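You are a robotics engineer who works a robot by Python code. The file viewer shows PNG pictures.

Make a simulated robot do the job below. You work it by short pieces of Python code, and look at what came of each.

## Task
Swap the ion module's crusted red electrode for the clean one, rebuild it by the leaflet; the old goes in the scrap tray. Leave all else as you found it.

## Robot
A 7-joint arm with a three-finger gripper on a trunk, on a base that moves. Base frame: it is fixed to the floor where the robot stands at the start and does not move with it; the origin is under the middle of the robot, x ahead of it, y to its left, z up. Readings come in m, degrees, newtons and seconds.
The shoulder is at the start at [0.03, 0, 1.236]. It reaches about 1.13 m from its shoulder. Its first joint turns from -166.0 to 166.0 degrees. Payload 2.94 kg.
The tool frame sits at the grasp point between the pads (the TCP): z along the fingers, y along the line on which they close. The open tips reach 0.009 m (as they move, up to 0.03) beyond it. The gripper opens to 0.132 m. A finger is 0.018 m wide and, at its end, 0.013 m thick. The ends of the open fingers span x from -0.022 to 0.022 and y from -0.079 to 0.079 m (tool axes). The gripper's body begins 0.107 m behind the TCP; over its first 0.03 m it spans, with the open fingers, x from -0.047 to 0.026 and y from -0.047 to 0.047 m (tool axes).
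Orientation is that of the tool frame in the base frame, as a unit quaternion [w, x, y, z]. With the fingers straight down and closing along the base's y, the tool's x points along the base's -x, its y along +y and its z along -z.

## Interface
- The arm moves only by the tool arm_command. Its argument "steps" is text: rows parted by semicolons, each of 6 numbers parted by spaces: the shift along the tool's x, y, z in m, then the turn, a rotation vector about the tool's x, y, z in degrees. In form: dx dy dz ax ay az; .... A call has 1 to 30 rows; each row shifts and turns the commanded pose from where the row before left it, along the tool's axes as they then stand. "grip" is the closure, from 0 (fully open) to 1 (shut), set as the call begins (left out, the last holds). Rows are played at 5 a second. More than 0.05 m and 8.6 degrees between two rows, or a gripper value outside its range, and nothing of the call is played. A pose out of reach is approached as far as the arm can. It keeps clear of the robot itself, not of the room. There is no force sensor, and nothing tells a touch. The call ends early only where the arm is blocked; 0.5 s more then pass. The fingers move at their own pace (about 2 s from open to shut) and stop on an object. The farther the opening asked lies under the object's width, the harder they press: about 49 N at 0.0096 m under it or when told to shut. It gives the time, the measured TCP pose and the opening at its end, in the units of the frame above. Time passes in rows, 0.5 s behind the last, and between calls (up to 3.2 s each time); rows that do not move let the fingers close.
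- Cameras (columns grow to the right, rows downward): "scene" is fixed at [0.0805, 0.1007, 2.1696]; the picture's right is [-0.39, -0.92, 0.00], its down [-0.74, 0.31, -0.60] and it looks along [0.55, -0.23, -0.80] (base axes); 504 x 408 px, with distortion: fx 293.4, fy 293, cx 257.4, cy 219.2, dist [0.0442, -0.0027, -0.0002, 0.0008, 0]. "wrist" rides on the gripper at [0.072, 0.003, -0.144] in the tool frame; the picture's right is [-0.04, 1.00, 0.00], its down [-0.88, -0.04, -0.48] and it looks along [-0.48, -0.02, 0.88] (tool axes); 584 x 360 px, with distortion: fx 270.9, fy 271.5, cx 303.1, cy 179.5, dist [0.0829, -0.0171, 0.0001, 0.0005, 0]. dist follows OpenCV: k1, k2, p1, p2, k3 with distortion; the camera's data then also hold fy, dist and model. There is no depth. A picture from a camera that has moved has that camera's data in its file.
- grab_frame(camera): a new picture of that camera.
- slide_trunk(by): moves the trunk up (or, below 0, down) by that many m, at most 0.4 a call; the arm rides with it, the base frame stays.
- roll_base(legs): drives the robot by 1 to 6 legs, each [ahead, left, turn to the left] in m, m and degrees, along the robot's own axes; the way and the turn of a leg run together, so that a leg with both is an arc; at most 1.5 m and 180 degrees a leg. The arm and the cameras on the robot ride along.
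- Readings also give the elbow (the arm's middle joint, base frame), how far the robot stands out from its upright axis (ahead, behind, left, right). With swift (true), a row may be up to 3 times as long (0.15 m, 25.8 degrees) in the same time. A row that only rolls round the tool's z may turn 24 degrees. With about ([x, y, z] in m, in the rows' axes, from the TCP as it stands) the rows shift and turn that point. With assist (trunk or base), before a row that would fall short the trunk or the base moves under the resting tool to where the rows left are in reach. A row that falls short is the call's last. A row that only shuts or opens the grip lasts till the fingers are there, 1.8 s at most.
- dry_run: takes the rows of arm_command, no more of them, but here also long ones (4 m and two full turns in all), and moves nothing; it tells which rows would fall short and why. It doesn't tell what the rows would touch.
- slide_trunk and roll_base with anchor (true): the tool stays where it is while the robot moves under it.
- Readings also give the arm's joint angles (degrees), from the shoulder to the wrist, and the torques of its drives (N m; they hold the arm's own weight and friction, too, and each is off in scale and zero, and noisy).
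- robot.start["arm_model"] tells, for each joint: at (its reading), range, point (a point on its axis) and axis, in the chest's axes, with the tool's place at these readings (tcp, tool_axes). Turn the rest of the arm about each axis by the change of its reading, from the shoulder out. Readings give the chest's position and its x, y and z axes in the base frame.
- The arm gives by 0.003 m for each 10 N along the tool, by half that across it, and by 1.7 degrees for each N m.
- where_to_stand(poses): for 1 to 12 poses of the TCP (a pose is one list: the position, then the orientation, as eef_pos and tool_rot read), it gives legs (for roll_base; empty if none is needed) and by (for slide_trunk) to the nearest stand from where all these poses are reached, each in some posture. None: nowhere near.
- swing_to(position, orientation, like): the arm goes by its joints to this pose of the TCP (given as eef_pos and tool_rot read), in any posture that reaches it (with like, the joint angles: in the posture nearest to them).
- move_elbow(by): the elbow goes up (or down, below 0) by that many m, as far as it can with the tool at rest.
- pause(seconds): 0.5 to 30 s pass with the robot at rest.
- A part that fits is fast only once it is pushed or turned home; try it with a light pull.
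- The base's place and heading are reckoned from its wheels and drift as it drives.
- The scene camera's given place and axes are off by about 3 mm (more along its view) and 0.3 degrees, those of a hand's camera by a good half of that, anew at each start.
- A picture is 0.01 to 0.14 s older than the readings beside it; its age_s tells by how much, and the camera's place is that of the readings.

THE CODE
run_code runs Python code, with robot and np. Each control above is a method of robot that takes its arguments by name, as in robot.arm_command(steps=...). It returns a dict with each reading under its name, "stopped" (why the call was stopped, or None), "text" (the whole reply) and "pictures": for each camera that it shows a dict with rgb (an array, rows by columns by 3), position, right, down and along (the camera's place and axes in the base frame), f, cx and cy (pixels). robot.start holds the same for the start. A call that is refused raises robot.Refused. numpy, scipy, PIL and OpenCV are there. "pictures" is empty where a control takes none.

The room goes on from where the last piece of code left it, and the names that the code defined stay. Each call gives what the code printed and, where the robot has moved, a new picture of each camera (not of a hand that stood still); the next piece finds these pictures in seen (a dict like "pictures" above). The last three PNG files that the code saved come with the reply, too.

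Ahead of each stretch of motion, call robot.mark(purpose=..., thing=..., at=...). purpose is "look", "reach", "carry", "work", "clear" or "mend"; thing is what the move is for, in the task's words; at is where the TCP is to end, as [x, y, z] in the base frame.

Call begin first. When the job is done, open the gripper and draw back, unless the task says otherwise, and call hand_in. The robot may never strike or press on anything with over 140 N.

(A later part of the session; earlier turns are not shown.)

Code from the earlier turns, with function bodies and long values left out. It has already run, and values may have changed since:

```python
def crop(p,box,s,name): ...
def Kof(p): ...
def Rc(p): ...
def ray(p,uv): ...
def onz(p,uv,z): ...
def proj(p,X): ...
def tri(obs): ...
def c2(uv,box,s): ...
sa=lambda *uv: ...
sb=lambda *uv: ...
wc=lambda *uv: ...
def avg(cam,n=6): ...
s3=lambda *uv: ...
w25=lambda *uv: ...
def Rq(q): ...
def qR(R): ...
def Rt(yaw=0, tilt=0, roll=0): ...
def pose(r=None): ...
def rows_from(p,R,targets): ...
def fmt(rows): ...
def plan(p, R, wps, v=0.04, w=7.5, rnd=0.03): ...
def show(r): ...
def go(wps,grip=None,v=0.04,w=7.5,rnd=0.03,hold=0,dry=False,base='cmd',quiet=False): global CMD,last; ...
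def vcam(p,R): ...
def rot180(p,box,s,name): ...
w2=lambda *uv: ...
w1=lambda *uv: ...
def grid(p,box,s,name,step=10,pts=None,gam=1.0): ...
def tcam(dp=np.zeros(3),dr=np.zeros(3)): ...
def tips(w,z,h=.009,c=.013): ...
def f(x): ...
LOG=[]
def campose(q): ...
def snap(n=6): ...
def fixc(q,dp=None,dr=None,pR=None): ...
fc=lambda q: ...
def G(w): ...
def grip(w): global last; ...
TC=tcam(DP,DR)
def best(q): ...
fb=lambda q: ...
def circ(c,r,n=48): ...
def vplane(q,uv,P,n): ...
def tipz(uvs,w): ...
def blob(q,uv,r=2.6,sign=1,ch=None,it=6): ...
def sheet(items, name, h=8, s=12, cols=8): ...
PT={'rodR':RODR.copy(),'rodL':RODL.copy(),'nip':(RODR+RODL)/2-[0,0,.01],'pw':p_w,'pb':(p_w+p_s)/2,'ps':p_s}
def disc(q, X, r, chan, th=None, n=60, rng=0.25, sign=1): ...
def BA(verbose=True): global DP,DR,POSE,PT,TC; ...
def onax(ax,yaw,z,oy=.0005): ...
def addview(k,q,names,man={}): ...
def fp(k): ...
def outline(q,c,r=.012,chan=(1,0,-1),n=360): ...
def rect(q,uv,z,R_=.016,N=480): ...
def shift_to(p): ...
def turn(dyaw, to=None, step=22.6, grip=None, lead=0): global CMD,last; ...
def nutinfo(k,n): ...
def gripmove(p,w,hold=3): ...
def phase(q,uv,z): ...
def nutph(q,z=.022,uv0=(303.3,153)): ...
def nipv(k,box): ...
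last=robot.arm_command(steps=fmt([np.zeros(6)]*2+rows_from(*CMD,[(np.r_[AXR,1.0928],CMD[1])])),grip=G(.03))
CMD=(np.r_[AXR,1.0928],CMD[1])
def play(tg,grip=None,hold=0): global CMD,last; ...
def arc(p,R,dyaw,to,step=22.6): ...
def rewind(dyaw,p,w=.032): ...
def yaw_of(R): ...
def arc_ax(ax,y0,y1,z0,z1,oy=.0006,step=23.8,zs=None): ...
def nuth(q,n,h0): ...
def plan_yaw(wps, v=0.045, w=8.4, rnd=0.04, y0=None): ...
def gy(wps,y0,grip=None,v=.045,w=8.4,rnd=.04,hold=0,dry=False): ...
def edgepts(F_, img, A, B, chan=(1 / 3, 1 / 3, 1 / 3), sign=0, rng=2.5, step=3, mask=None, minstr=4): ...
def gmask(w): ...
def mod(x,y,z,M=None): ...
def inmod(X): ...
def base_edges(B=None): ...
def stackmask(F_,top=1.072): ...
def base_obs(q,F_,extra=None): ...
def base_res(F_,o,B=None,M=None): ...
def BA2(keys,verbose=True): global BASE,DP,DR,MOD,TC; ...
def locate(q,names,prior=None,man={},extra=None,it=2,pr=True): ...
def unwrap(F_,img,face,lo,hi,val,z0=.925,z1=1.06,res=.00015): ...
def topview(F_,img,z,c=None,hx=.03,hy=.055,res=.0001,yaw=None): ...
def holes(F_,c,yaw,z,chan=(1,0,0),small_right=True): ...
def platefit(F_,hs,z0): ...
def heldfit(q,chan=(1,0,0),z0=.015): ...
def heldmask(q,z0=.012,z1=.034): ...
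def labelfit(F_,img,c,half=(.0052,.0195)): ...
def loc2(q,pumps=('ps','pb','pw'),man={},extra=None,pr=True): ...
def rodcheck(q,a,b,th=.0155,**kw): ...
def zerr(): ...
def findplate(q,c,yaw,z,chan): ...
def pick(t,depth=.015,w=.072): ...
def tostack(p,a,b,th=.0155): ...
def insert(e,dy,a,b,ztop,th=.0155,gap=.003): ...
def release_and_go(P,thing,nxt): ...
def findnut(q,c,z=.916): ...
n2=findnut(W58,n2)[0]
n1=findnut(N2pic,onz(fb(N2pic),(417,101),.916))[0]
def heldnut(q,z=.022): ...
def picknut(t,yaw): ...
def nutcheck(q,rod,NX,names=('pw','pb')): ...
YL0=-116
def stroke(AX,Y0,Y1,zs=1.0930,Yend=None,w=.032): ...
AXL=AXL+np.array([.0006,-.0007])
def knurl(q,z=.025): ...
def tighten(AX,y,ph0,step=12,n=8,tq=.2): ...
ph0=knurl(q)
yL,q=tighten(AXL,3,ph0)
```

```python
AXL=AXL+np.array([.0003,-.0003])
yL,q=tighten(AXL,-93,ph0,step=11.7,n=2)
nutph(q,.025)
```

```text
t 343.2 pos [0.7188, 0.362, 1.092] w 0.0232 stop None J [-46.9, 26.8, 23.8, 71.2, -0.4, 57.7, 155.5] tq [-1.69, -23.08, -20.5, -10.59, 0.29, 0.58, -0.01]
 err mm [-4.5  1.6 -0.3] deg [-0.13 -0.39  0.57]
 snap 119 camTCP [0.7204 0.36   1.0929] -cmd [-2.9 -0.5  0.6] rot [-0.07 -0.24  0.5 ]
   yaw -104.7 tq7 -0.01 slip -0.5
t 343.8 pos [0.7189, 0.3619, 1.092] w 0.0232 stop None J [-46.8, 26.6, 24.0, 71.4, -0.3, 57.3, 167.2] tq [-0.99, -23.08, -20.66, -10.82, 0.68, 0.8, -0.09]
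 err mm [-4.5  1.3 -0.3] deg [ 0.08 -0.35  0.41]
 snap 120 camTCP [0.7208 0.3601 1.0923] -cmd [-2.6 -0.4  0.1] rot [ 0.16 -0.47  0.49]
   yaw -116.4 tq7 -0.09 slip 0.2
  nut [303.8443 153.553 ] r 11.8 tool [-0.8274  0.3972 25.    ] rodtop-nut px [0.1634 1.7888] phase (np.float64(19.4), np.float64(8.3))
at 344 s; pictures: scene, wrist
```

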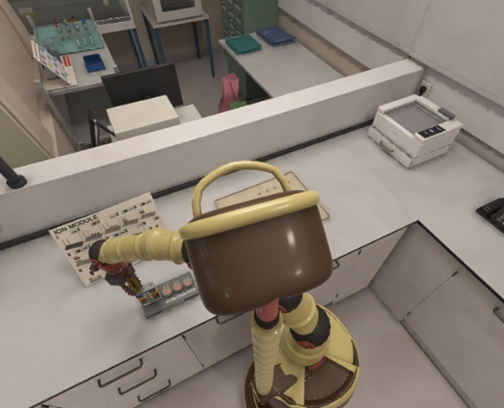

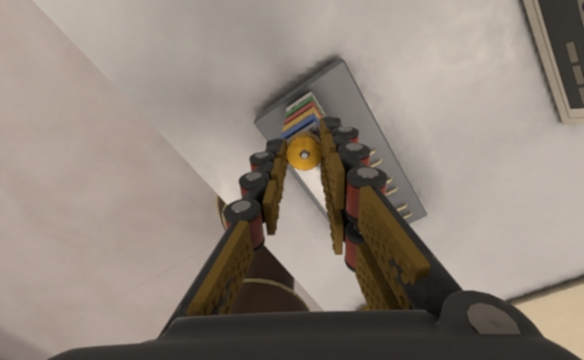

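```python
def regrip(AX,Y0,Y1,zs=1.0928,w=.032):
    play([onax(AX,Y0,zs-.0002,.0006)]*3+arc_ax(AX,Y0,Y1,zs-.0002,zs),grip=G(w)); grip(0)
regrip(AXL,yL,74)
q=snap(2);ph0=knurl(q);print(ph0);nutph(q,.025)
yL,q=tighten(AXL,74,ph0,step=15,n=8)
nutph(q,.025); locate(q,[]);
grid(q,(243,100,363,210),7,'a.png')
```

```text
t 347.2 pos [0.7203, 0.3615, 1.0923] w 0.0317 stop None J [-46.7, 26.9, 23.8, 71.1, -0.3, 57.7, -22.9] tq [0.11, -23.01, -21.44, -11.19, -0.04, 0.2, -0.03]
 err mm [-4.2  1.4 -0.5] deg [-0.11 -0.23  0.06]
t 348.4 pos [0.7196, 0.3604, 1.0915] w 0.0234 stop None J [-46.8, 26.9, 23.9, 71.2, -0.5, 57.6, -22.8] tq [-2.43, -23.65, -21.34, -10.87, 0.76, 0.56, 0.04]
 snap 121 camTCP [0.7209 0.3587 1.0916] -cmd [-3.6 -1.4 -1.2] rot [-0.12 -0.34  0.11]
10.2
  nut [304.5827 153.2529] r 11.85 tool [-0.6345  0.8984 25.    ] rodtop-nut px [0.0213 2.2251] phase (np.float64(10.2), np.float64(3.9))
t 349.1 pos [0.7195, 0.3602, 1.0915] w 0.0234 stop None J [-46.7, 26.8, 23.9, 71.3, -0.3, 57.4, -8.1] tq [-2.01, -23.77, -22.67, -12.23, 0.57, 0.2, -0.04]
 err mm [-4.9  0.2 -1.3] deg [ 0.03 -0.51  0.18]
 snap 122 camTCP [0.7209 0.3591 1.0904] -cmd [-3.5 -0.8 -2.4] rot [-0.   -0.37  0.25]
   yaw 59 tq7 -0.04 slip -1.0
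t 349.7 pos [0.7193, 0.3601, 1.0914] w 0.0234 stop None J [-46.8, 26.8, 24.0, 71.3, -0.4, 57.4, 6.7] tq [-2.06, -24.19, -22.69, -12.31, 0.69, -0.06, 0.04]
 err mm [-5.   0.2 -1.3] deg [-0.13 -0.3   0.56]
 snap 123 camTCP [0.7202 0.3587 1.0902] -cmd [-4.2 -1.2 -2.5] rot [ 0.02 -0.4   0.47]
   yaw 44 tq7 0.04 slip -0.6
t 350.2 pos [0.7191, 0.3599, 1.0914] w 0.0234 stop None J [-46.7, 26.6, 24.0, 71.4, -0.3, 57.3, 21.8] tq [-0.63, -24.08, -22.59, -11.96, 0.8, 0.67, -0.04]
 err mm [-5.1  0.1 -1.3] deg [-0.02 -0.36  0.43]
 snap 124 camTCP [0.7193 0.3582 1.0908] -cmd [-4.9 -1.5 -1.9] rot [ 0.12 -0.37  0.37]
   yaw 29 tq7 -0.04 slip -1.1
t 351.0 pos [0.7188, 0.3605, 1.0904] w 0.0234 stop None J [-46.7, 26.7, 24.0, 71.3, -0.2, 57.6, 36.8] tq [-0.86, -24.69, -22.38, -11.66, 0.78, 0.65, -0.07]
 err mm [-5.3  0.8 -2.2] deg [ 0.01 -0.11  0.25]
 snap 125 camTCP [0.7201 0.3594 1.0919] -cmd [-4.  -0.3 -0.8] rot [-0.08 -0.22  0.21]
   yaw 14 tq7 -0.07 slip -1.2
t 351.6 pos [0.7185, 0.3605, 1.0903] w 0.0234 stop None J [-46.8, 26.6, 24.0, 71.5, -0.3, 57.3, 51.9] tq [-0.79, -24.59, -22.32, -11.74, 0.58, 0.55, 0.0]
 err mm [-5.4  0.8 -2.3] deg [-0.   -0.34  0.2 ]
 snap 126 camTCP [0.7197 0.3589 1.091 ] -cmd [-4.2 -0.8 -1.6] rot [-0.02 -0.45  0.19]
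   yaw -1 tq7 0.0 slip -1.3
t 352.1 pos [0.7183, 0.3606, 1.0903] w 0.0234 stop None J [-46.8, 26.6, 24.0, 71.4, -0.4, 57.4, 66.8] tq [-1.1, -24.45, -22.3, -11.7, 0.28, 0.72, -0.01]
 err mm [-5.5  0.9 -2.2] deg [-0.05 -0.34  0.49]
 snap 127 camTCP [0.719  0.3595 1.0919] -cmd [-4.7 -0.2 -0.7] rot [-0.17 -0.32  0.36]
   yaw -16 tq7 -0.01 slip -0.8
t 352.8 pos [0.7183, 0.3607, 1.0903] w 0.0234 stop None J [-46.7, 26.7, 24.0, 71.3, -0.1, 57.6, 81.6] tq [-0.55, -24.53, -22.44, -11.34, 0.63, 0.77, 0.02]
 err mm [-5.3  0.9 -2.2] deg [-0.03 -0.11  0.4 ]
 snap 128 camTCP [0.7198 0.3598 1.0913] -cmd [-3.8  0.1 -1.3] rot [-0.13 -0.16  0.49]
   yaw -31 tq7 0.02 slip -0.4
t 353.4 pos [0.7185, 0.3589, 1.0906] w 0.0234 stop None J [-46.8, 26.9, 23.9, 71.2, -0.1, 57.7, 96.7] tq [-1.97, -24.42, -23.18, -12.62, 0.43, 0.17, -0.01]
 err mm [-5.  -1.  -1.9] deg [ 0.06 -0.15  0.2 ]
 snap 129 camTCP [0.7187 0.3605 1.0908] -cmd [-4.8  0.6 -1.7] rot [-0.12  0.05  0.41]
   yaw -46 tq7 -0.01 slip -0.7
  nut [304.3969 154.2056] r 11.96 tool [-1.3132  0.7452 25.    ] rodtop-nut px [0.2855 1.6535] phase (np.float64(9.5), np.float64(6.8))
  true [0.7198 0.3597 1.0915] -cmd [-3.7 -0.2 -1. ] [-0.02 -0.02  0.33] {} 56 0.17
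at 353 s; pictures: scene, wrist, a.png
```

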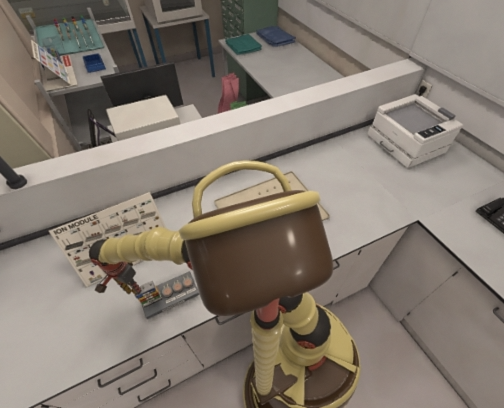

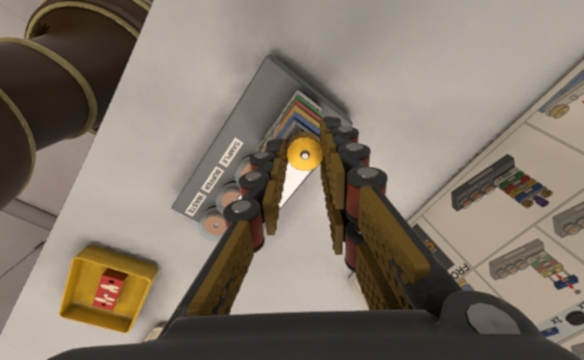

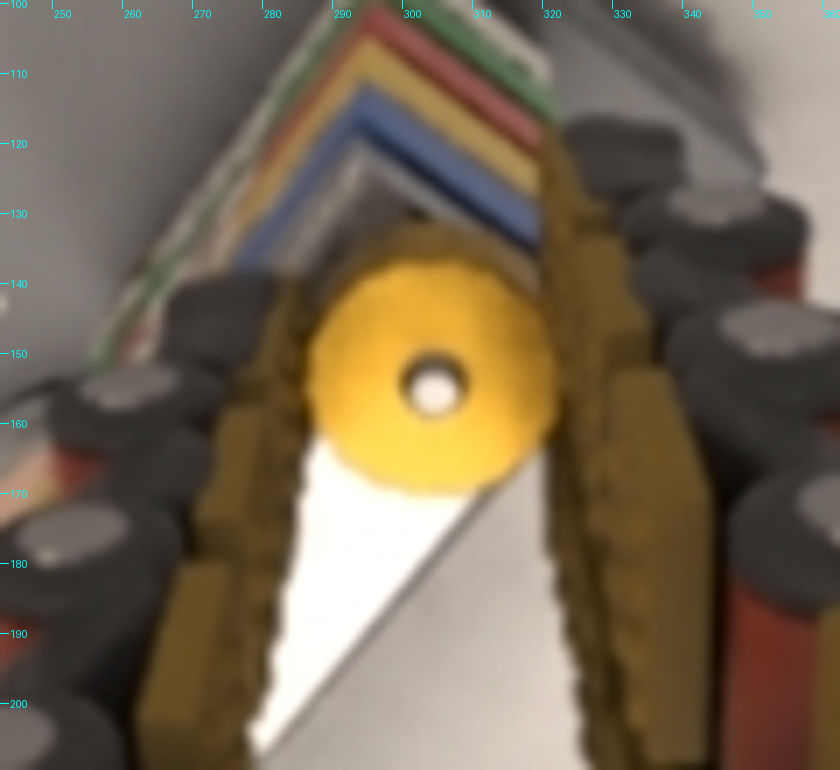

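```python
yL,q=tighten(AXL,yL,ph0,step=14.08,n=5)
q=snap(6);nutph(q,.025); locate(q,[]);
from PIL import Image
ims=[]
for l in (LOG[32],LOG[106],LOG[108],LOG[120],q):
    ims.append(np.array(Image.fromarray(np.clip(l['rgb'],0,255).astype('uint8')[118:176,280:328]).resize((48*6,58*6),Image.BICUBIC)))
Image.fromarray(np.hstack(ims)).save('a.png')
```

```text
t 354.0 pos [0.7184, 0.359, 1.0906] w 0.0234 stop None J [-46.8, 26.9, 23.9, 71.2, -0.1, 57.6, 110.9] tq [-2.06, -24.95, -23.25, -12.42, 0.73, -0.5, 0.03]
 err mm [-5.  -1.  -1.8] deg [-0.06 -0.1   0.24]
 snap 130 camTCP [0.7196 0.3612 1.091 ] -cmd [-3.8  1.2 -1.5] rot [-0.06 -0.17  0.22]
   yaw -60.08 tq7 0.03 slip -0.6
t 354.6 pos [0.7184, 0.3591, 1.0905] w 0.0234 stop None J [-46.7, 26.6, 24.0, 71.4, 0.0, 57.4, 125.0] tq [-1.42, -24.28, -22.95, -11.87, 0.28, 0.39, -0.05]
 err mm [-5.  -1.  -1.9] deg [ 0.09 -0.07  0.1 ]
 snap 131 camTCP [0.7192 0.3613 1.0906] -cmd [-4.1  1.2 -1.8] rot [ 0.02 -0.09  0.19]
   yaw -74.16 tq7 -0.05 slip -0.6
t 355.2 pos [0.7184, 0.3594, 1.0905] w 0.0234 stop None J [-46.7, 26.6, 24.0, 71.4, 0.0, 57.4, 138.9] tq [-1.4, -24.92, -22.05, -11.49, 0.19, 0.63, -0.13]
 err mm [-4.9 -0.9 -1.8] deg [ 0.16 -0.16  0.35]
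 snap 132 camTCP [0.7197 0.3601 1.0916] -cmd [-3.7 -0.2 -0.8] rot [-0.05 -0.03  0.38]
   yaw -88.24 tq7 -0.13 slip -0.5
t 355.7 pos [0.7188, 0.3615, 1.0909] w 0.0234 stop None J [-46.8, 26.7, 24.0, 71.4, -0.1, 57.4, 153.0] tq [-1.13, -24.38, -22.32, -11.42, 0.36, 0.85, 0.01]
 err mm [-4.5  1.1 -1.4] deg [-0.02 -0.16  0.39]
 snap 133 camTCP [0.7195 0.3602 1.0905] -cmd [-3.8 -0.2 -1.8] rot [ 0.01 -0.12  0.44]
   yaw -102.32 tq7 0.01 slip -0.7
t 356.3 pos [0.7189, 0.3616, 1.0908] w 0.0234 stop None J [-46.8, 26.7, 24.0, 71.3, -0.1, 57.4, 167.0] tq [-1.28, -24.41, -22.32, -11.34, 0.34, 0.86, 0.05]
 err mm [-4.5  1.  -1.5] deg [-0.04 -0.16  0.31]
 snap 134 camTCP [0.7189 0.3616 1.0911] -cmd [-4.5  1.  -1.1] rot [ 0.04 -0.04  0.46]
   yaw -116.39999999999999 tq7 0.05 slip -1.0
 snap 135 camTCP [0.7189 0.3616 1.0911] -cmd [-4.5  1.  -1.1] rot [ 0.04 -0.04  0.46]
  nut [304.2978 153.8616] r 11.85 tool [-1.0628  0.6898 25.    ] rodtop-nut px [0.5467 2.0725] phase (np.float64(9.2), np.float64(6.3))
  true [0.7197 0.3611 1.0913] -cmd [-3.6  0.5 -1. ] [-0.   -0.05  0.32] {} 21 0.07
at 356 s; pictures: scene, wrist, a.png
```

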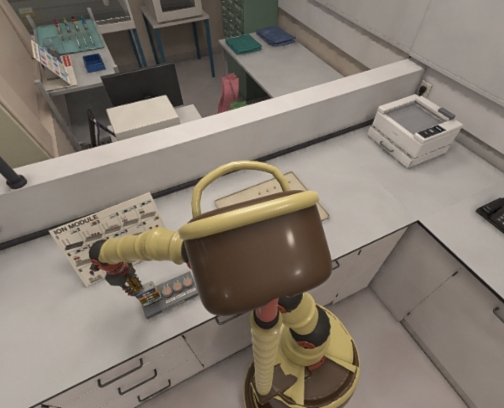

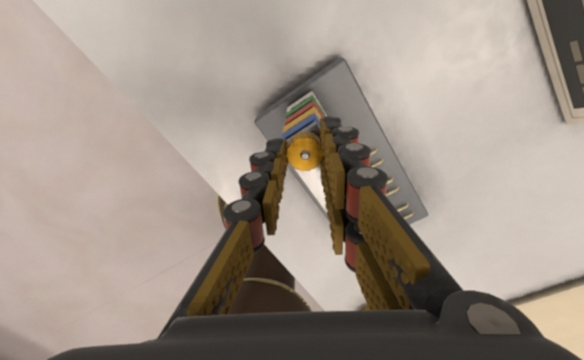

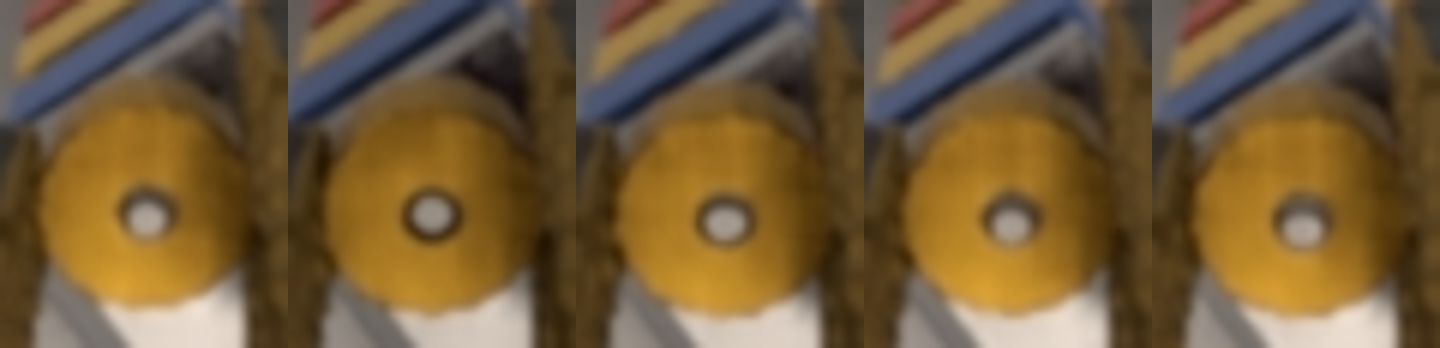

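```python
regrip(AXL,yL,98,zs=1.0940)
q=snap(2);ph0=knurl(q);print(ph0);nutph(q,.025)
yL,q=tighten(AXL,98,ph0,step=16.5,n=13)
nutph(q,.025); locate(q,[]);
grid(q,(243,100,363,210),7,'a.png')
```

```text
t 359.5 pos [0.7189, 0.3608, 1.0932] w 0.0318 stop None J [-46.6, 26.8, 23.8, 71.1, 0.1, 57.8, -47.5] tq [-0.14, -23.08, -21.6, -11.39, -0.03, 0.3, -0.02]
 err mm [-5.6  0.4 -0.8] deg [0.16 0.01 0.28]
t 360.7 pos [0.7194, 0.3606, 1.093] w 0.0233 stop None J [-46.6, 26.9, 23.8, 71.0, 0.1, 57.9, -47.5] tq [-0.47, -23.52, -21.46, -11.28, 0.19, 0.13, 0.0]
 snap 136 camTCP [0.7201 0.36   1.092 ] -cmd [-4.5 -0.4 -2. ] rot [0.07 0.06 0.35]
3.0
  nut [303.8842 152.1944] r 11.8 tool [ 0.1439  0.4667 25.    ] rodtop-nut px [-0.0449  2.392 ] phase (np.float64(3.0), np.float64(5.1))
t 361.3 pos [0.7193, 0.3605, 1.0929] w 0.0233 stop None J [-46.6, 26.8, 23.8, 71.1, 0.0, 57.9, -31.2] tq [-0.89, -23.38, -20.9, -10.99, 0.33, 0.55, -0.09]
 err mm [-5.2  0.3 -1.1] deg [0.   0.   0.47]
 snap 137 camTCP [0.7206 0.3594 1.0935] -cmd [-3.9 -0.8 -0.4] rot [ 0.02 -0.1   0.68]
   yaw 81.5 tq7 -0.09 slip -0.2
t 361.9 pos [0.7192, 0.3604, 1.0929] w 0.0233 stop None J [-46.6, 26.8, 23.8, 71.1, 0.0, 57.8, -14.3] tq [-1.09, -23.19, -20.69, -10.52, 0.45, 0.6, -0.11]
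 err mm [-5.3  0.4 -1. ] deg [ 0.06 -0.1   0.25]
 snap 138 camTCP [0.7202 0.3599 1.0931] -cmd [-4.3 -0.1 -0.8] rot [ 0.07 -0.07  0.23]
   yaw 65.0 tq7 -0.11 slip 0.5
t 362.5 pos [0.719, 0.3604, 1.0929] w 0.0233 stop None J [-46.7, 26.8, 23.8, 71.2, 0.0, 57.8, 2.1] tq [-1.0, -22.73, -20.71, -10.84, 0.57, 0.82, -0.09]
 err mm [-5.4  0.5 -1. ] deg [0.   0.   0.27]
 snap 139 camTCP [0.7191 0.3594 1.0937] -cmd [-5.3 -0.5 -0.2] rot [-0.02 -0.01  0.4 ]
   yaw 48.5 tq7 -0.09 slip 0.1
t 363.2 pos [0.7189, 0.3604, 1.0928] w 0.0233 stop None J [-46.7, 26.8, 23.8, 71.2, 0.0, 57.8, 18.8] tq [-1.22, -23.33, -20.6, -10.3, 0.57, 0.82, -0.06]
 err mm [-5.3  0.6 -1. ] deg [-0.03  0.11  0.05]
 snap 140 camTCP [0.7191 0.3583 1.0927] -cmd [-5.1 -1.4 -1.2] rot [0.03 0.05 0.12]
   yaw 32.0 tq7 -0.06 slip 0.4
t 363.7 pos [0.7188, 0.3605, 1.0928] w 0.0233 stop None J [-46.7, 26.7, 23.8, 71.2, 0.0, 57.8, 35.0] tq [-1.2, -23.51, -20.44, -10.4, 0.4, 0.67, -0.07]
 err mm [-5.3  0.8 -1. ] deg [0.   0.   0.37]
 snap 141 camTCP [0.7199 0.3578 1.092 ] -cmd [-4.2 -1.9 -1.8] rot [ 0.   -0.07  0.41]
   yaw 15.5 tq7 -0.07 slip 0.6
t 364.4 pos [0.7187, 0.3606, 1.0927] w 0.0233 stop None J [-46.7, 26.7, 23.8, 71.2, -0.1, 57.8, 51.7] tq [-0.99, -22.65, -20.52, -10.75, 0.49, 0.9, 0.02]
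 err mm [-5.2  0.9 -1. ] deg [-0.11  0.    0.31]
 snap 142 camTCP [0.7195 0.3592 1.0927] -cmd [-4.4 -0.4 -1. ] rot [-0.03 -0.06  0.29]
   yaw -1.0 tq7 0.02 slip 0.7
t 365.1 pos [0.7187, 0.3616, 1.0926] w 0.0227 stop None J [-46.7, 26.4, 24.0, 71.6, 0.1, 57.3, 67.5] tq [2.41, -22.94, -20.28, -10.29, -0.2, 1.15, 0.35]
 err mm [-5.   1.9 -1.1] deg [ 0.44 -0.18  0.7 ]
 snap 143 camTCP [0.7185 0.3597 1.093 ] -cmd [-5.3 -0.  -0.7] rot [ 0.3  -0.21  0.88]
   yaw -17.5 tq7 0.35 slip -4.3
  nut [303.5606 154.2875] r 11.83 tool [-1.3469  0.1847 25.    ] rodtop-nut px [0.0935 2.1406] phase (np.float64(18.7), np.float64(6.9))
  true [0.7208 0.3604 1.0931] -cmd [-3.   0.7 -0.6] [ 0.31 -0.16  0.66] {} 6 0.1
at 365 s; pictures: scene, wrist, a.png
```

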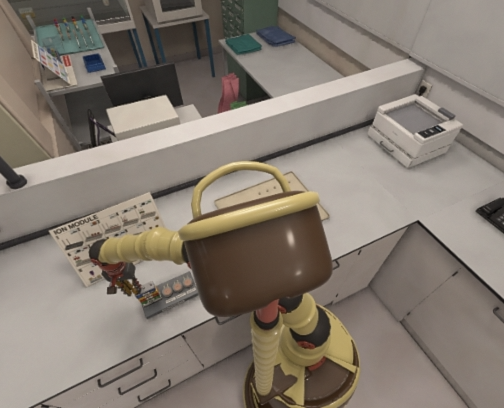

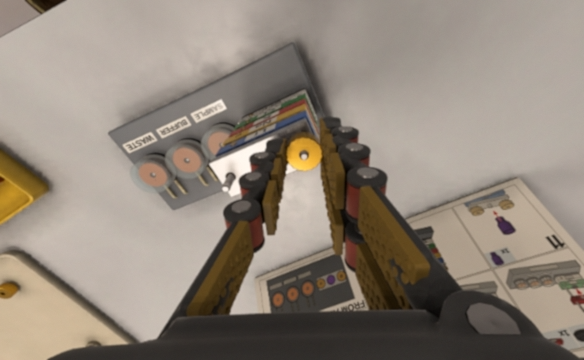

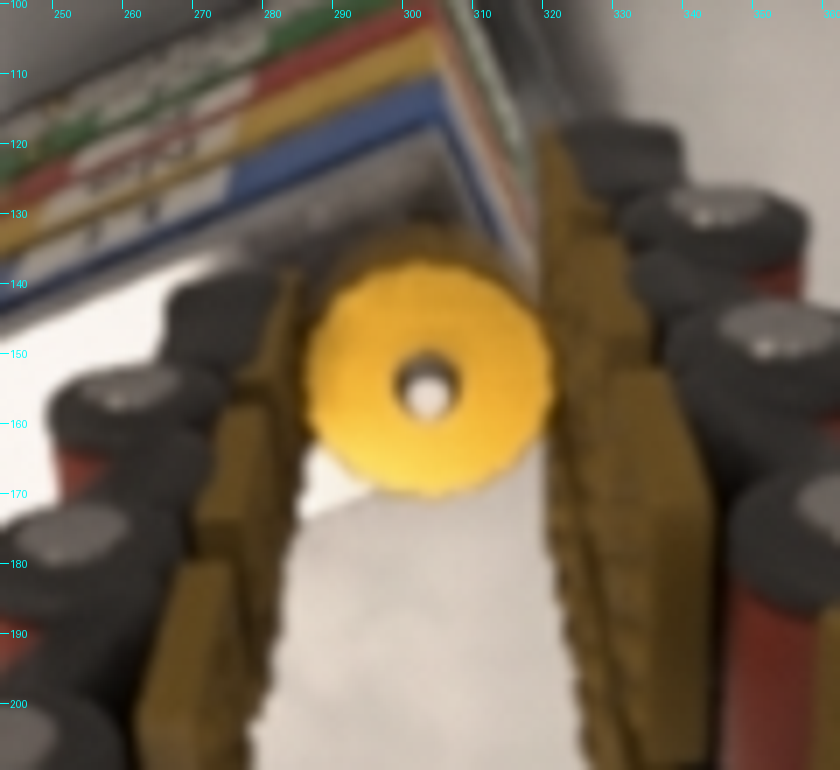

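```python
ph1=knurl(q)
yL,q=tighten(AXL,yL,ph1,step=8,n=1)
nutph(q,.025); locate(q,[]); print(last['joint torques'])
import cv2
def overlay(q,name='a.png',box=(80,20,380,240),sc=4):
    F_=q['F'];im=np.clip(q['rgb'],0,255).astype('uint8')[box[1]:box[3],box[0]:box[2]]
    im=cv2.resize(im,None,fx=sc,fy=sc,interpolation=cv2.INTER_CUBIC)
    for A,B,n in base_edges():
        P=proj(F_,[mod(*A)*(1-t)+mod(*B)*t for t in np.linspace(0,1,25)])
        for u,v in P: cv2.circle(im,(int((u+.5-box[0])*sc),int((v+.5-box[1])*sc)),1,(0,255,255),-1)
    Image.fromarray(im).save(name)
overlay(q)
```

```text
t 365.6 pos [0.7188, 0.3618, 1.0927] w 0.0234 stop None J [-46.6, 26.3, 24.1, 71.6, 0.2, 57.1, 74.5] tq [3.05, -23.1, -20.16, -10.3, -0.1, 1.07, 0.58]
 err mm [-4.9  2.1 -1. ] deg [ 0.42 -0.21  1.71]
 snap 144 camTCP [0.7183 0.3599 1.0939] -cmd [-5.3  0.2  0.2] rot [ 0.52 -0.13  1.61]
   yaw -25.5 tq7 0.58 slip -7.6
  nut [303.424  154.3096] r 11.84 tool [-1.3587  0.0929 25.    ] rodtop-nut px [0.091  2.1116] phase (np.float64(11.1), np.float64(6.8))
  true [0.7207 0.3611 1.0929] -cmd [-3.   1.3 -0.8] [ 0.43 -0.14  1.38] {} 6 0.05
[3.05, -23.1, -20.16, -10.3, -0.1, 1.07, 0.58]
at 366 s; pictures: scene, wrist, a.png
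```

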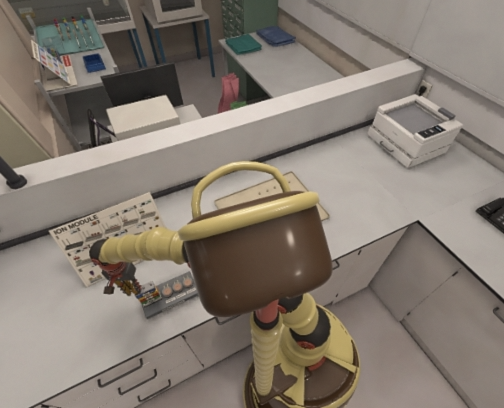

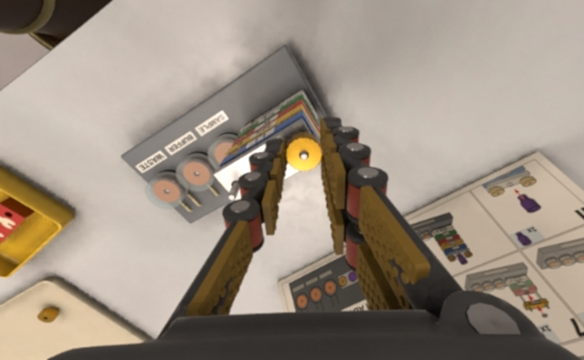

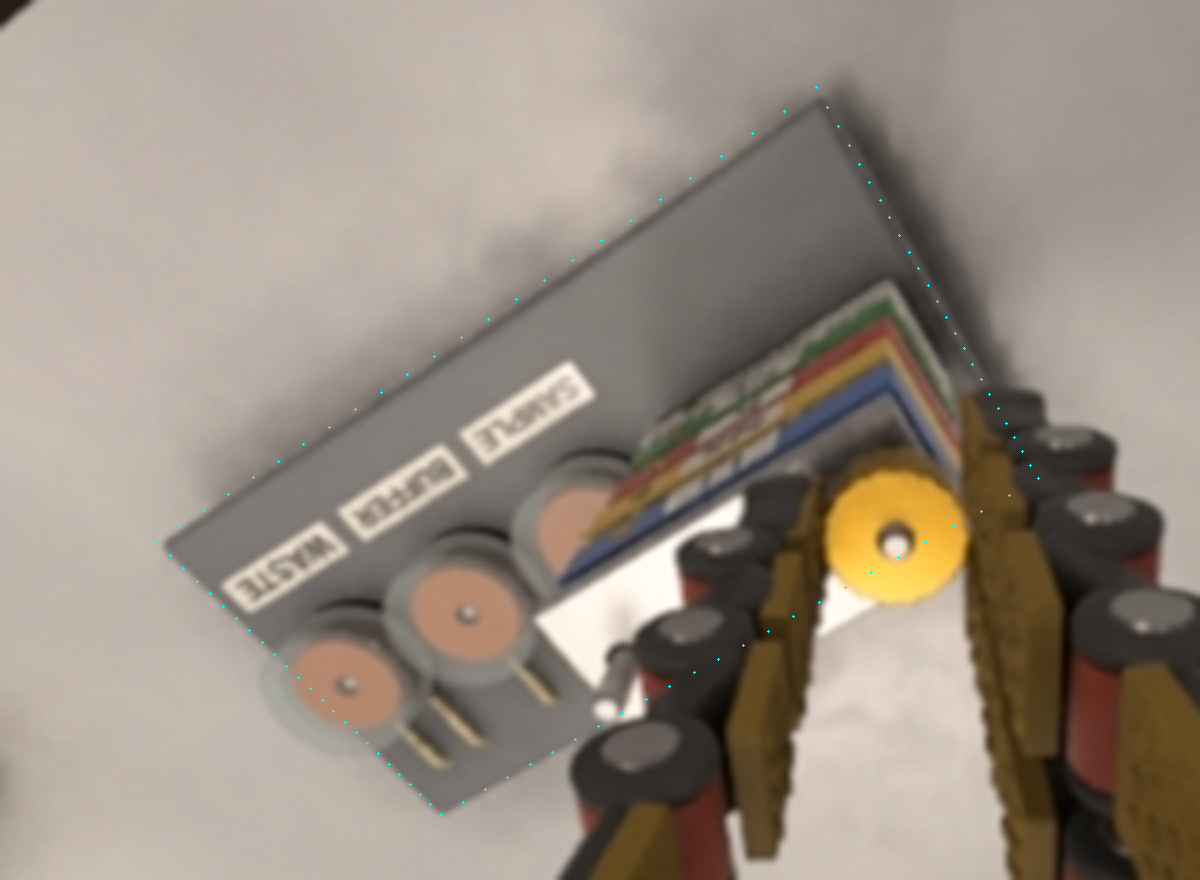

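```python
robot.mark(purpose="clear",thing="left brass nut",at=[0.721,0.36,1.12])
grip(.038)
robot.mark(purpose="reach",thing="right brass nut",at=[0.8513,-0.1857,0.938])
p=CMD[0].copy();print(n1,n2,yL)
H=np.array([n1[0]-.0015,n1[1]+.0003,.962])
gy([(np.r_[p[:2],1.128],yL+4,.02),(np.r_[.765,.20,1.12],yL+45),(np.r_[H[:2]+[-.01,.04],1.0],98),(H,105,.02)],yL,rnd=.03,hold=1)
q=snap(4);X,t=findnut(q,n1)
grid(q,(243,110,363,220),7,'a.png')
```

```text
t 366.6 pos [0.7177, 0.3607, 1.0931] w 0.0376 stop None J [-46.7, 26.8, 23.9, 71.2, 0.0, 57.9, 76.2] tq [0.09, -23.72, -21.58, -11.24, -0.01, 0.14, 0.01]
[ 0.8513 -0.1857  0.916 ] [ 0.8573 -0.259   0.916 ] -25.5
t 371.6 pos [0.8491, -0.1832, 0.9598] w 0.0376 stop None J [6.0, 18.5, 37.1, 89.0, 0.1, 35.0, -106.9] tq [-0.1, -19.73, -18.98, -9.01, -0.12, 0.27, -0.04]
 err mm [-0.7  2.2 -2.2] deg [-0.14 -0.18 -0.05]
 snap 145 camTCP [ 0.8486 -0.1857  0.9605] -cmd [-1.2 -0.3 -1.5] rot [ 0.03 -0.18  0.08]
  nut hole [ 0.8521 -0.1851  0.916 ] 6.4 rim [ 0.8523 -0.1855  0.916 ] 24.6 in tool [ 0.8827 -2.607  44.9483]
at 372 s; pictures: scene, wrist, a.png
```

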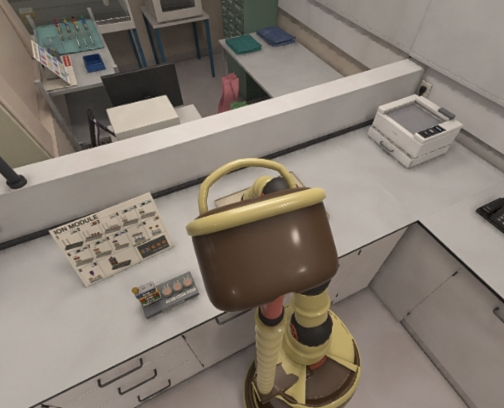

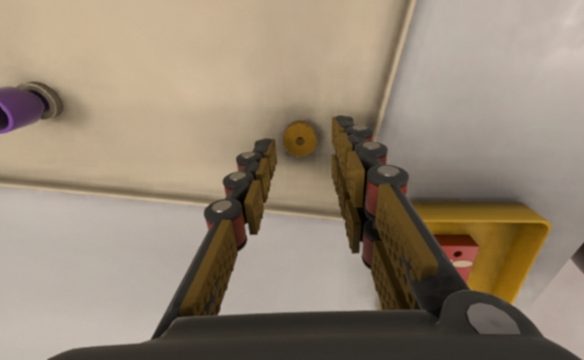

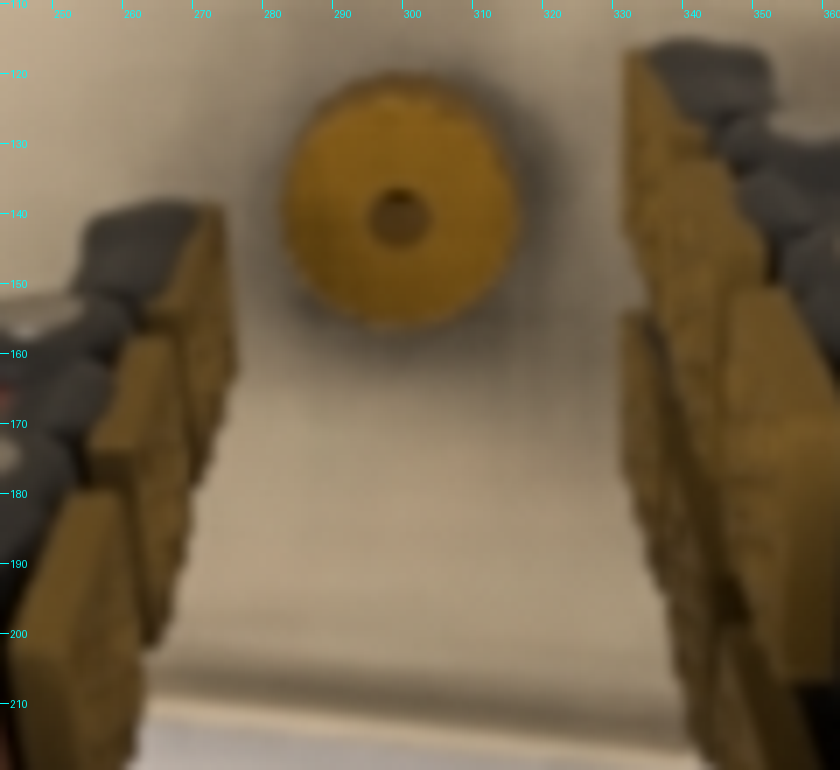

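```python
pn=picknut(t,105);print(pn)
q=snap(4);NX=heldnut(q)
grid(q,(243,110,363,220),7,'a.png')
```

```text
t 372.6 pos [0.8525, -0.1858, 0.9365] w 0.0376 stop None J [6.0, 21.0, 37.8, 87.6, 0.1, 33.2, -106.9] tq [0.79, -20.05, -18.98, -8.58, 0.1, 0.25, -0.07]
 err mm [-0.6 -0.4 -2.6] deg [-0.14 -0.18 -0.05]
t 374.0 pos [0.8527, -0.1859, 0.9367] w 0.0233 stop None J [5.9, 20.9, 37.8, 87.6, 0.0, 33.2, -107.3] tq [0.21, -20.7, -18.35, -8.2, -0.01, 0.23, -0.07]
[ 0.8531 -0.1854  0.9391]
 snap 146 camTCP [ 0.8518 -0.1856  0.9352] -cmd [-1.3 -0.2 -3.9] rot [ 0.02 -0.15  0.57]
  held nut hole [304.2655 155.2488] [-0.7667  0.6731 22.    ] 6.4 rim [304.3352 154.6215] [-0.3242  0.7381 22.    ] 24.7 phase (np.float64(0.5), np.float64(5.2))
at 374 s; pictures: scene, wrist, a.png
```

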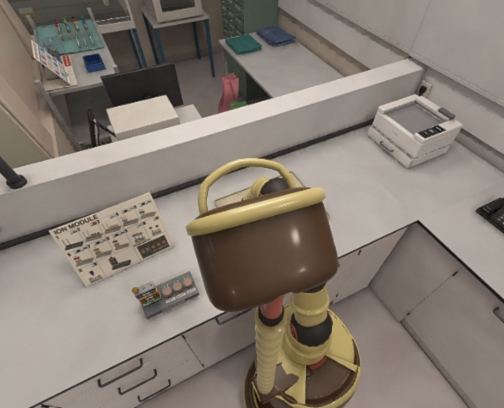

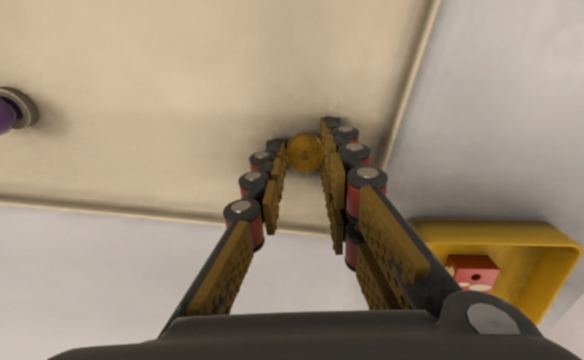

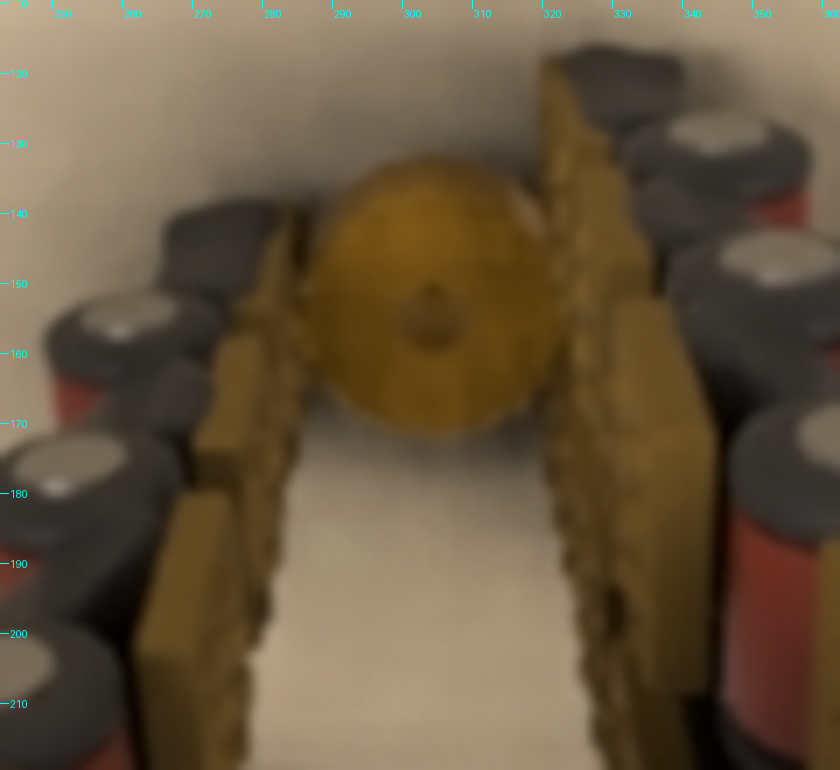

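```python
for i in range(98,106):
    l=LOG[i]; print(i,l['cmd'][0],round(yaw_of(l['cmd'][1]),1),l['w'],'pose',l['pose'][0],'cam',campose(l)[0],l['J'])
for i in range(98,104):
    l=LOG[i]
    if l['w']<.025 and l['w']>.02: heldnut(l)
heldnut(q)
for i in (9,10,18,19,20,22,25):
    l=LOG[i]; print(i,l['cmd'][0],round(yaw_of(l['cmd'][1]),1),l['w'],'pose',l['pose'][0],'cam',campose(l)[0])
```

```text
98 [0.7266 0.3307 1.0905] 4.3 0.0775 pose [0.7242 0.3311 1.0914] cam [0.723  0.3305 1.0911] [-44.8, 23.7, 25.1, 75.1, 0.0, 55.5, 44.3]
99 [0.7265 0.3307 1.0673] 4.3 0.0782 pose [0.7209 0.3309 1.0701] cam [0.7246 0.3295 1.0705] [-44.7, 24.6, 26.0, 75.3, 0.0, 53.3, 44.3]
100 [0.7265 0.3307 1.0693] 4.3 0.0911 pose [0.7238 0.3305 1.0718] cam [0.7228 0.3289 1.072 ] [-44.7, 24.7, 26.0, 75.2, 0.0, 53.5, 44.3]
101 [ 0.8565 -0.259   0.962 ] 105.0 0.0382 pose [ 0.8578 -0.2582  0.9616] cam [ 0.8578 -0.2617  0.9618] [13.5, 20.4, 35.8, 86.8, 0.5, 36.5, -115.0]
102 [ 0.8568 -0.2593  0.9382] 105.0 0.0228 pose [ 0.859  -0.2579  0.9376] cam [ 0.8584 -0.259   0.9374] [13.4, 22.6, 36.6, 85.8, 0.5, 34.6, -114.9]
103 [0.7226 0.3618 1.1095] -143.5 0.0228 pose [0.7204 0.3621 1.1104] cam [0.7207 0.3604 1.1103] [-46.7, 26.4, 22.7, 70.7, 0.1, 59.8, -166.1]
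104 [0.7223 0.3613 1.1025] -143.5 0.0228 pose [0.7197 0.362  1.1036] cam [0.7186 0.3606 1.1038] [-46.7, 26.7, 23.1, 70.9, 0.1, 59.1, -166.1]
105 [0.7223 0.3612 1.092 ] -143.5 0.0228 pose [0.7187 0.3622 1.0938] cam [0.7198 0.3592 1.0937] [-46.7, 26.9, 23.6, 71.2, 0.0, 57.9, -166.0]
  held nut hole [303.2261 153.6151] [ 0.4197  0.0432 22.    ] 6.4 rim [303.294  152.7055] [ 1.0579  0.1165 22.    ] 24.64 phase (np.float64(0.9), np.float64(5.8))
  held nut hole [303.3016 153.6362] [ 0.4027  0.0919 22.    ] 6.1 rim [303.2228 153.2427] [ 0.6823  0.0529 22.    ] 23.36 phase (np.float64(19.8), np.float64(6.9))
  held nut hole [304.2655 155.2488] [-0.7667  0.6731 22.    ] 6.4 rim [304.3352 154.6215] [-0.3242  0.7381 22.    ] 24.7 phase (np.float64(0.5), np.float64(5.2))
9 [0.7254 0.3023 1.0903] -118.0 0.0234 pose [0.7236 0.3011 1.091 ] cam [0.7249 0.3007 1.0898]
10 [0.7254 0.3023 1.0906] -58.0 0.0227 pose [0.7239 0.3005 1.0914] cam [0.7251 0.3003 1.0917]
18 [0.7253 0.3018 1.0897] -118.0 0.0236 pose [0.7231 0.3021 1.09  ] cam [0.7259 0.2997 1.0897]
19 [0.7253 0.3018 1.0898] -73.0 0.0233 pose [0.7243 0.3006 1.0905] cam [0.7246 0.2996 1.0903]
20 [0.7253 0.3018 1.0899] -28.0 0.0233 pose [0.7272 0.3007 1.0926] cam [0.7271 0.2985 1.0915]
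22 [0.7255 0.3021 1.0958] -148.0 0.0234 pose [0.7239 0.3008 1.0944] cam [0.7249 0.299  1.0944]
25 [0.7253 0.302  1.0962] -148.0 0.023 pose [0.7251 0.302  1.0945] cam [0.7248 0.3011 1.0943]
at 374 s; pictures: none, as the robot has not moved
```

```python
def sideprof(l,face='left',zs=np.arange(0.94,1.06,.00025),half=None):
    if 'F' not in l or l.get('_re') is None: locate(l,[]); l['_re']=1
    return l['F']
ims=[]
for l in (LOG[32],LOG[120],LOG[135]):
    sideprof(l)
    ims.append(np.array(Image.fromarray(np.clip(l['rgb'],0,255).astype('uint8')[80:160,268:328]).resize((60*8,80*8),Image.BICUBIC)))
Image.fromarray(np.hstack(ims)).save('a.png')
```

```text
  true [0.7197 0.361  1.0927] -cmd [-0.3 -1.1  0.9] [ 0.15 -0.28  0.15] {} 20 0.08
  true [0.7201 0.3607 1.0923] -cmd [-3.3  0.2  0. ] [ 0.1  -0.31  0.38] {} 20 0.07
  true [0.7197 0.3611 1.0913] -cmd [-3.6  0.5 -1. ] [-0.   -0.05  0.32] {} 21 0.07
at 374 s; pictures: a.png
```

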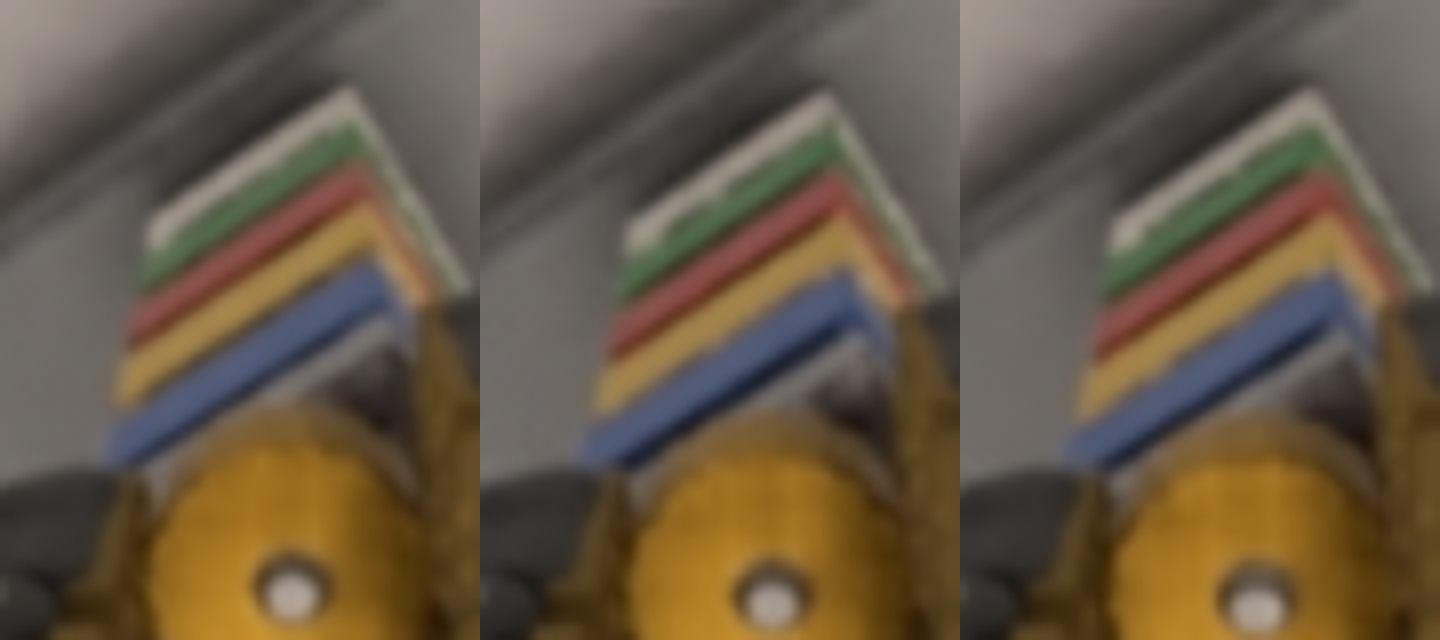

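```python
robot.mark(purpose="carry",thing="right brass nut",at=[0.7251,0.3012,1.093])
AXR=PT['rodR'][:2]+np.array([.0026,.0004]);YR1=213.5;YR0=-119.5
p=CMD[0].copy();e_=onax(AXR,YR1,1.1085,.0006)[0]
gy([(p+[0,0,.045],108,.025),(np.r_[.80,-.02,1.07],145),(e_+[.006,-.04,.02],205),(e_+[0,0,.012],YR1,.025),(e_,YR1,.008)],105,rnd=.025,hold=1)
q=snap(4);NX=heldnut(q,.0207)
locate(q,['rodL','pw','pb']);p,R=q['true'];r_=R.T@(PT['rodR']-p);print('rod-nut',(r_-NX)*1e3)
grid(q,(243,100,363,210),7,'a.png')
```

```text
t 378.7 pos [0.723, 0.3024, 1.109] w 0.0233 stop None J [-43.2, 19.7, 25.9, 78.4, -0.2, 55.3, -166.1] tq [0.32, -21.05, -20.87, -11.62, -0.04, 0.19, -0.05]
 err mm [-4.4  0.3  0.5] deg [ 0.1  -0.33  0.11]
 snap 147 camTCP [0.7239 0.3002 1.1089] -cmd [-3.5 -1.9  0.4] rot [ 0.14 -0.42  0.11]
  held nut hole [304.4644 155.426 ] [-0.3363  0.8182 20.7   ] 6.2 rim [304.4251 154.8911] [ 0.0413  0.8088 20.7   ] 23.4 phase (np.float64(19.8), np.float64(5.1))
  true [0.7236 0.3022 1.1082] -cmd [-3.8  0.1 -0.3] [ 0.1  -0.34  0.12] {'rodL': [-0.1, 0.0], 'pw': [-0.1, -0.0], 'pb': [0.1, -0.1]} 5 0.34
rod-nut [ 0.8083  0.7705 16.7444]
at 379 s; pictures: scene, wrist, a.png
```

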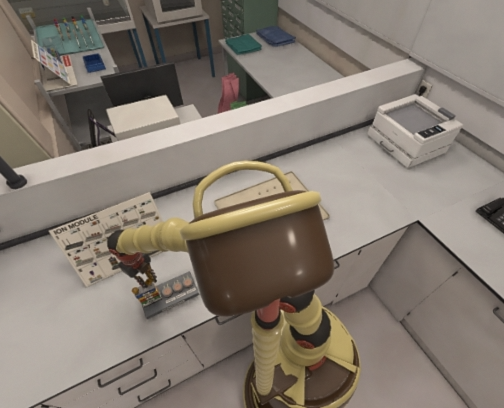

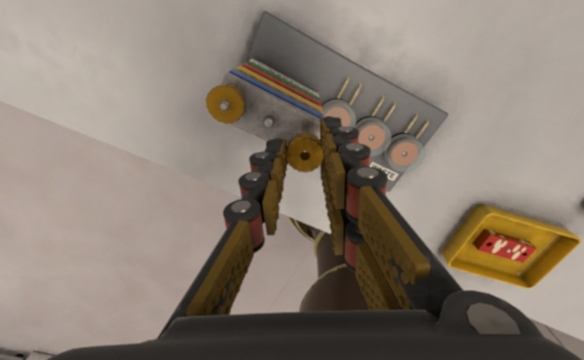

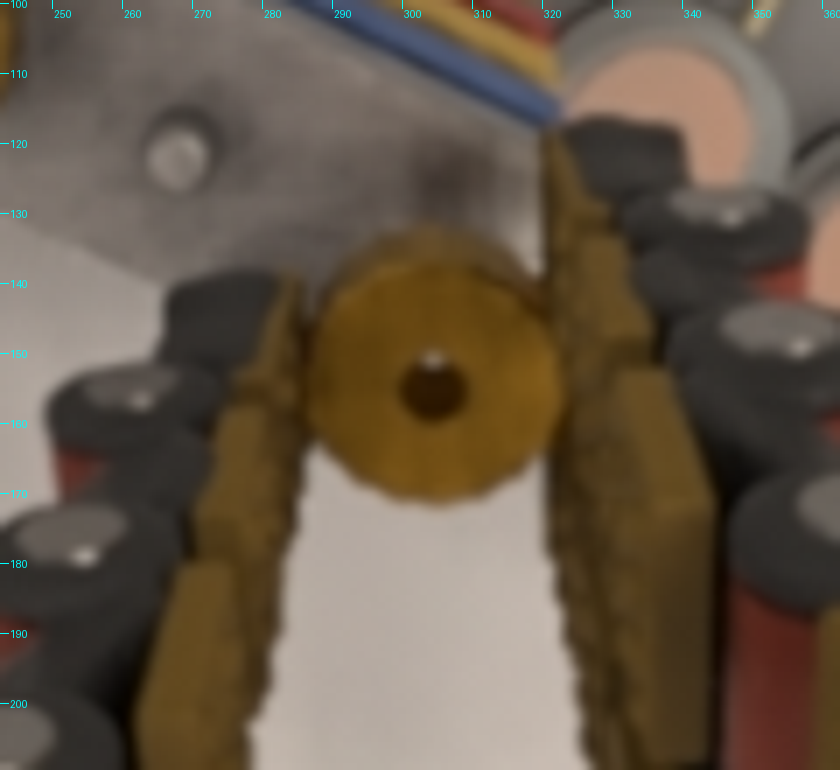

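```python
R_=Rt(YR1); NX=np.array([-.0002,.0008,.0207]); d=R_@np.array([.0007,.0008,0]); print(d)
AXR=AXR+d[:2]*1.15
play([onax(AXR,YR1,z,.0006) for z in (1.1078,1.107,1.1058,1.1045,1.103)],hold=1)
q=snap(3); e=nutcheck(q,'rodR',NX,('rodL','pw','pb')); print(last['joint torques'])
grid(q,(243,100,363,210),7,'a.png')
```

```text
[ 0.001  -0.0003  0.    ]
t 380.0 pos [0.7231, 0.3032, 1.1016] w 0.0233 stop None J [-43.1, 20.1, 26.1, 78.2, -0.2, 55.0, -166.2] tq [0.86, -22.14, -20.79, -11.41, -0.06, -0.35, -0.05]
 err mm [-5.5  1.4 -1.4] deg [-0.01 -0.36  0.11]
 snap 148 camTCP [0.7243 0.3014 1.1017] -cmd [-4.3 -0.4 -1.3] rot [ 0.03 -0.23  0.18]
  true [0.7247 0.3023 1.1023] -cmd [-3.9  0.5 -0.7] [-0.02 -0.23  0.09] {'rodL': [-0.0, -0.0], 'pw': [-0.1, 0.1], 'pb': [0.1, -0.0]} 4 0.24
  rod-nut (tool mm) [-0.1374  0.2535] gap -3.1
[0.86, -22.14, -20.79, -11.41, -0.06, -0.35, -0.05]
at 380 s; pictures: scene, wrist, a.png
```

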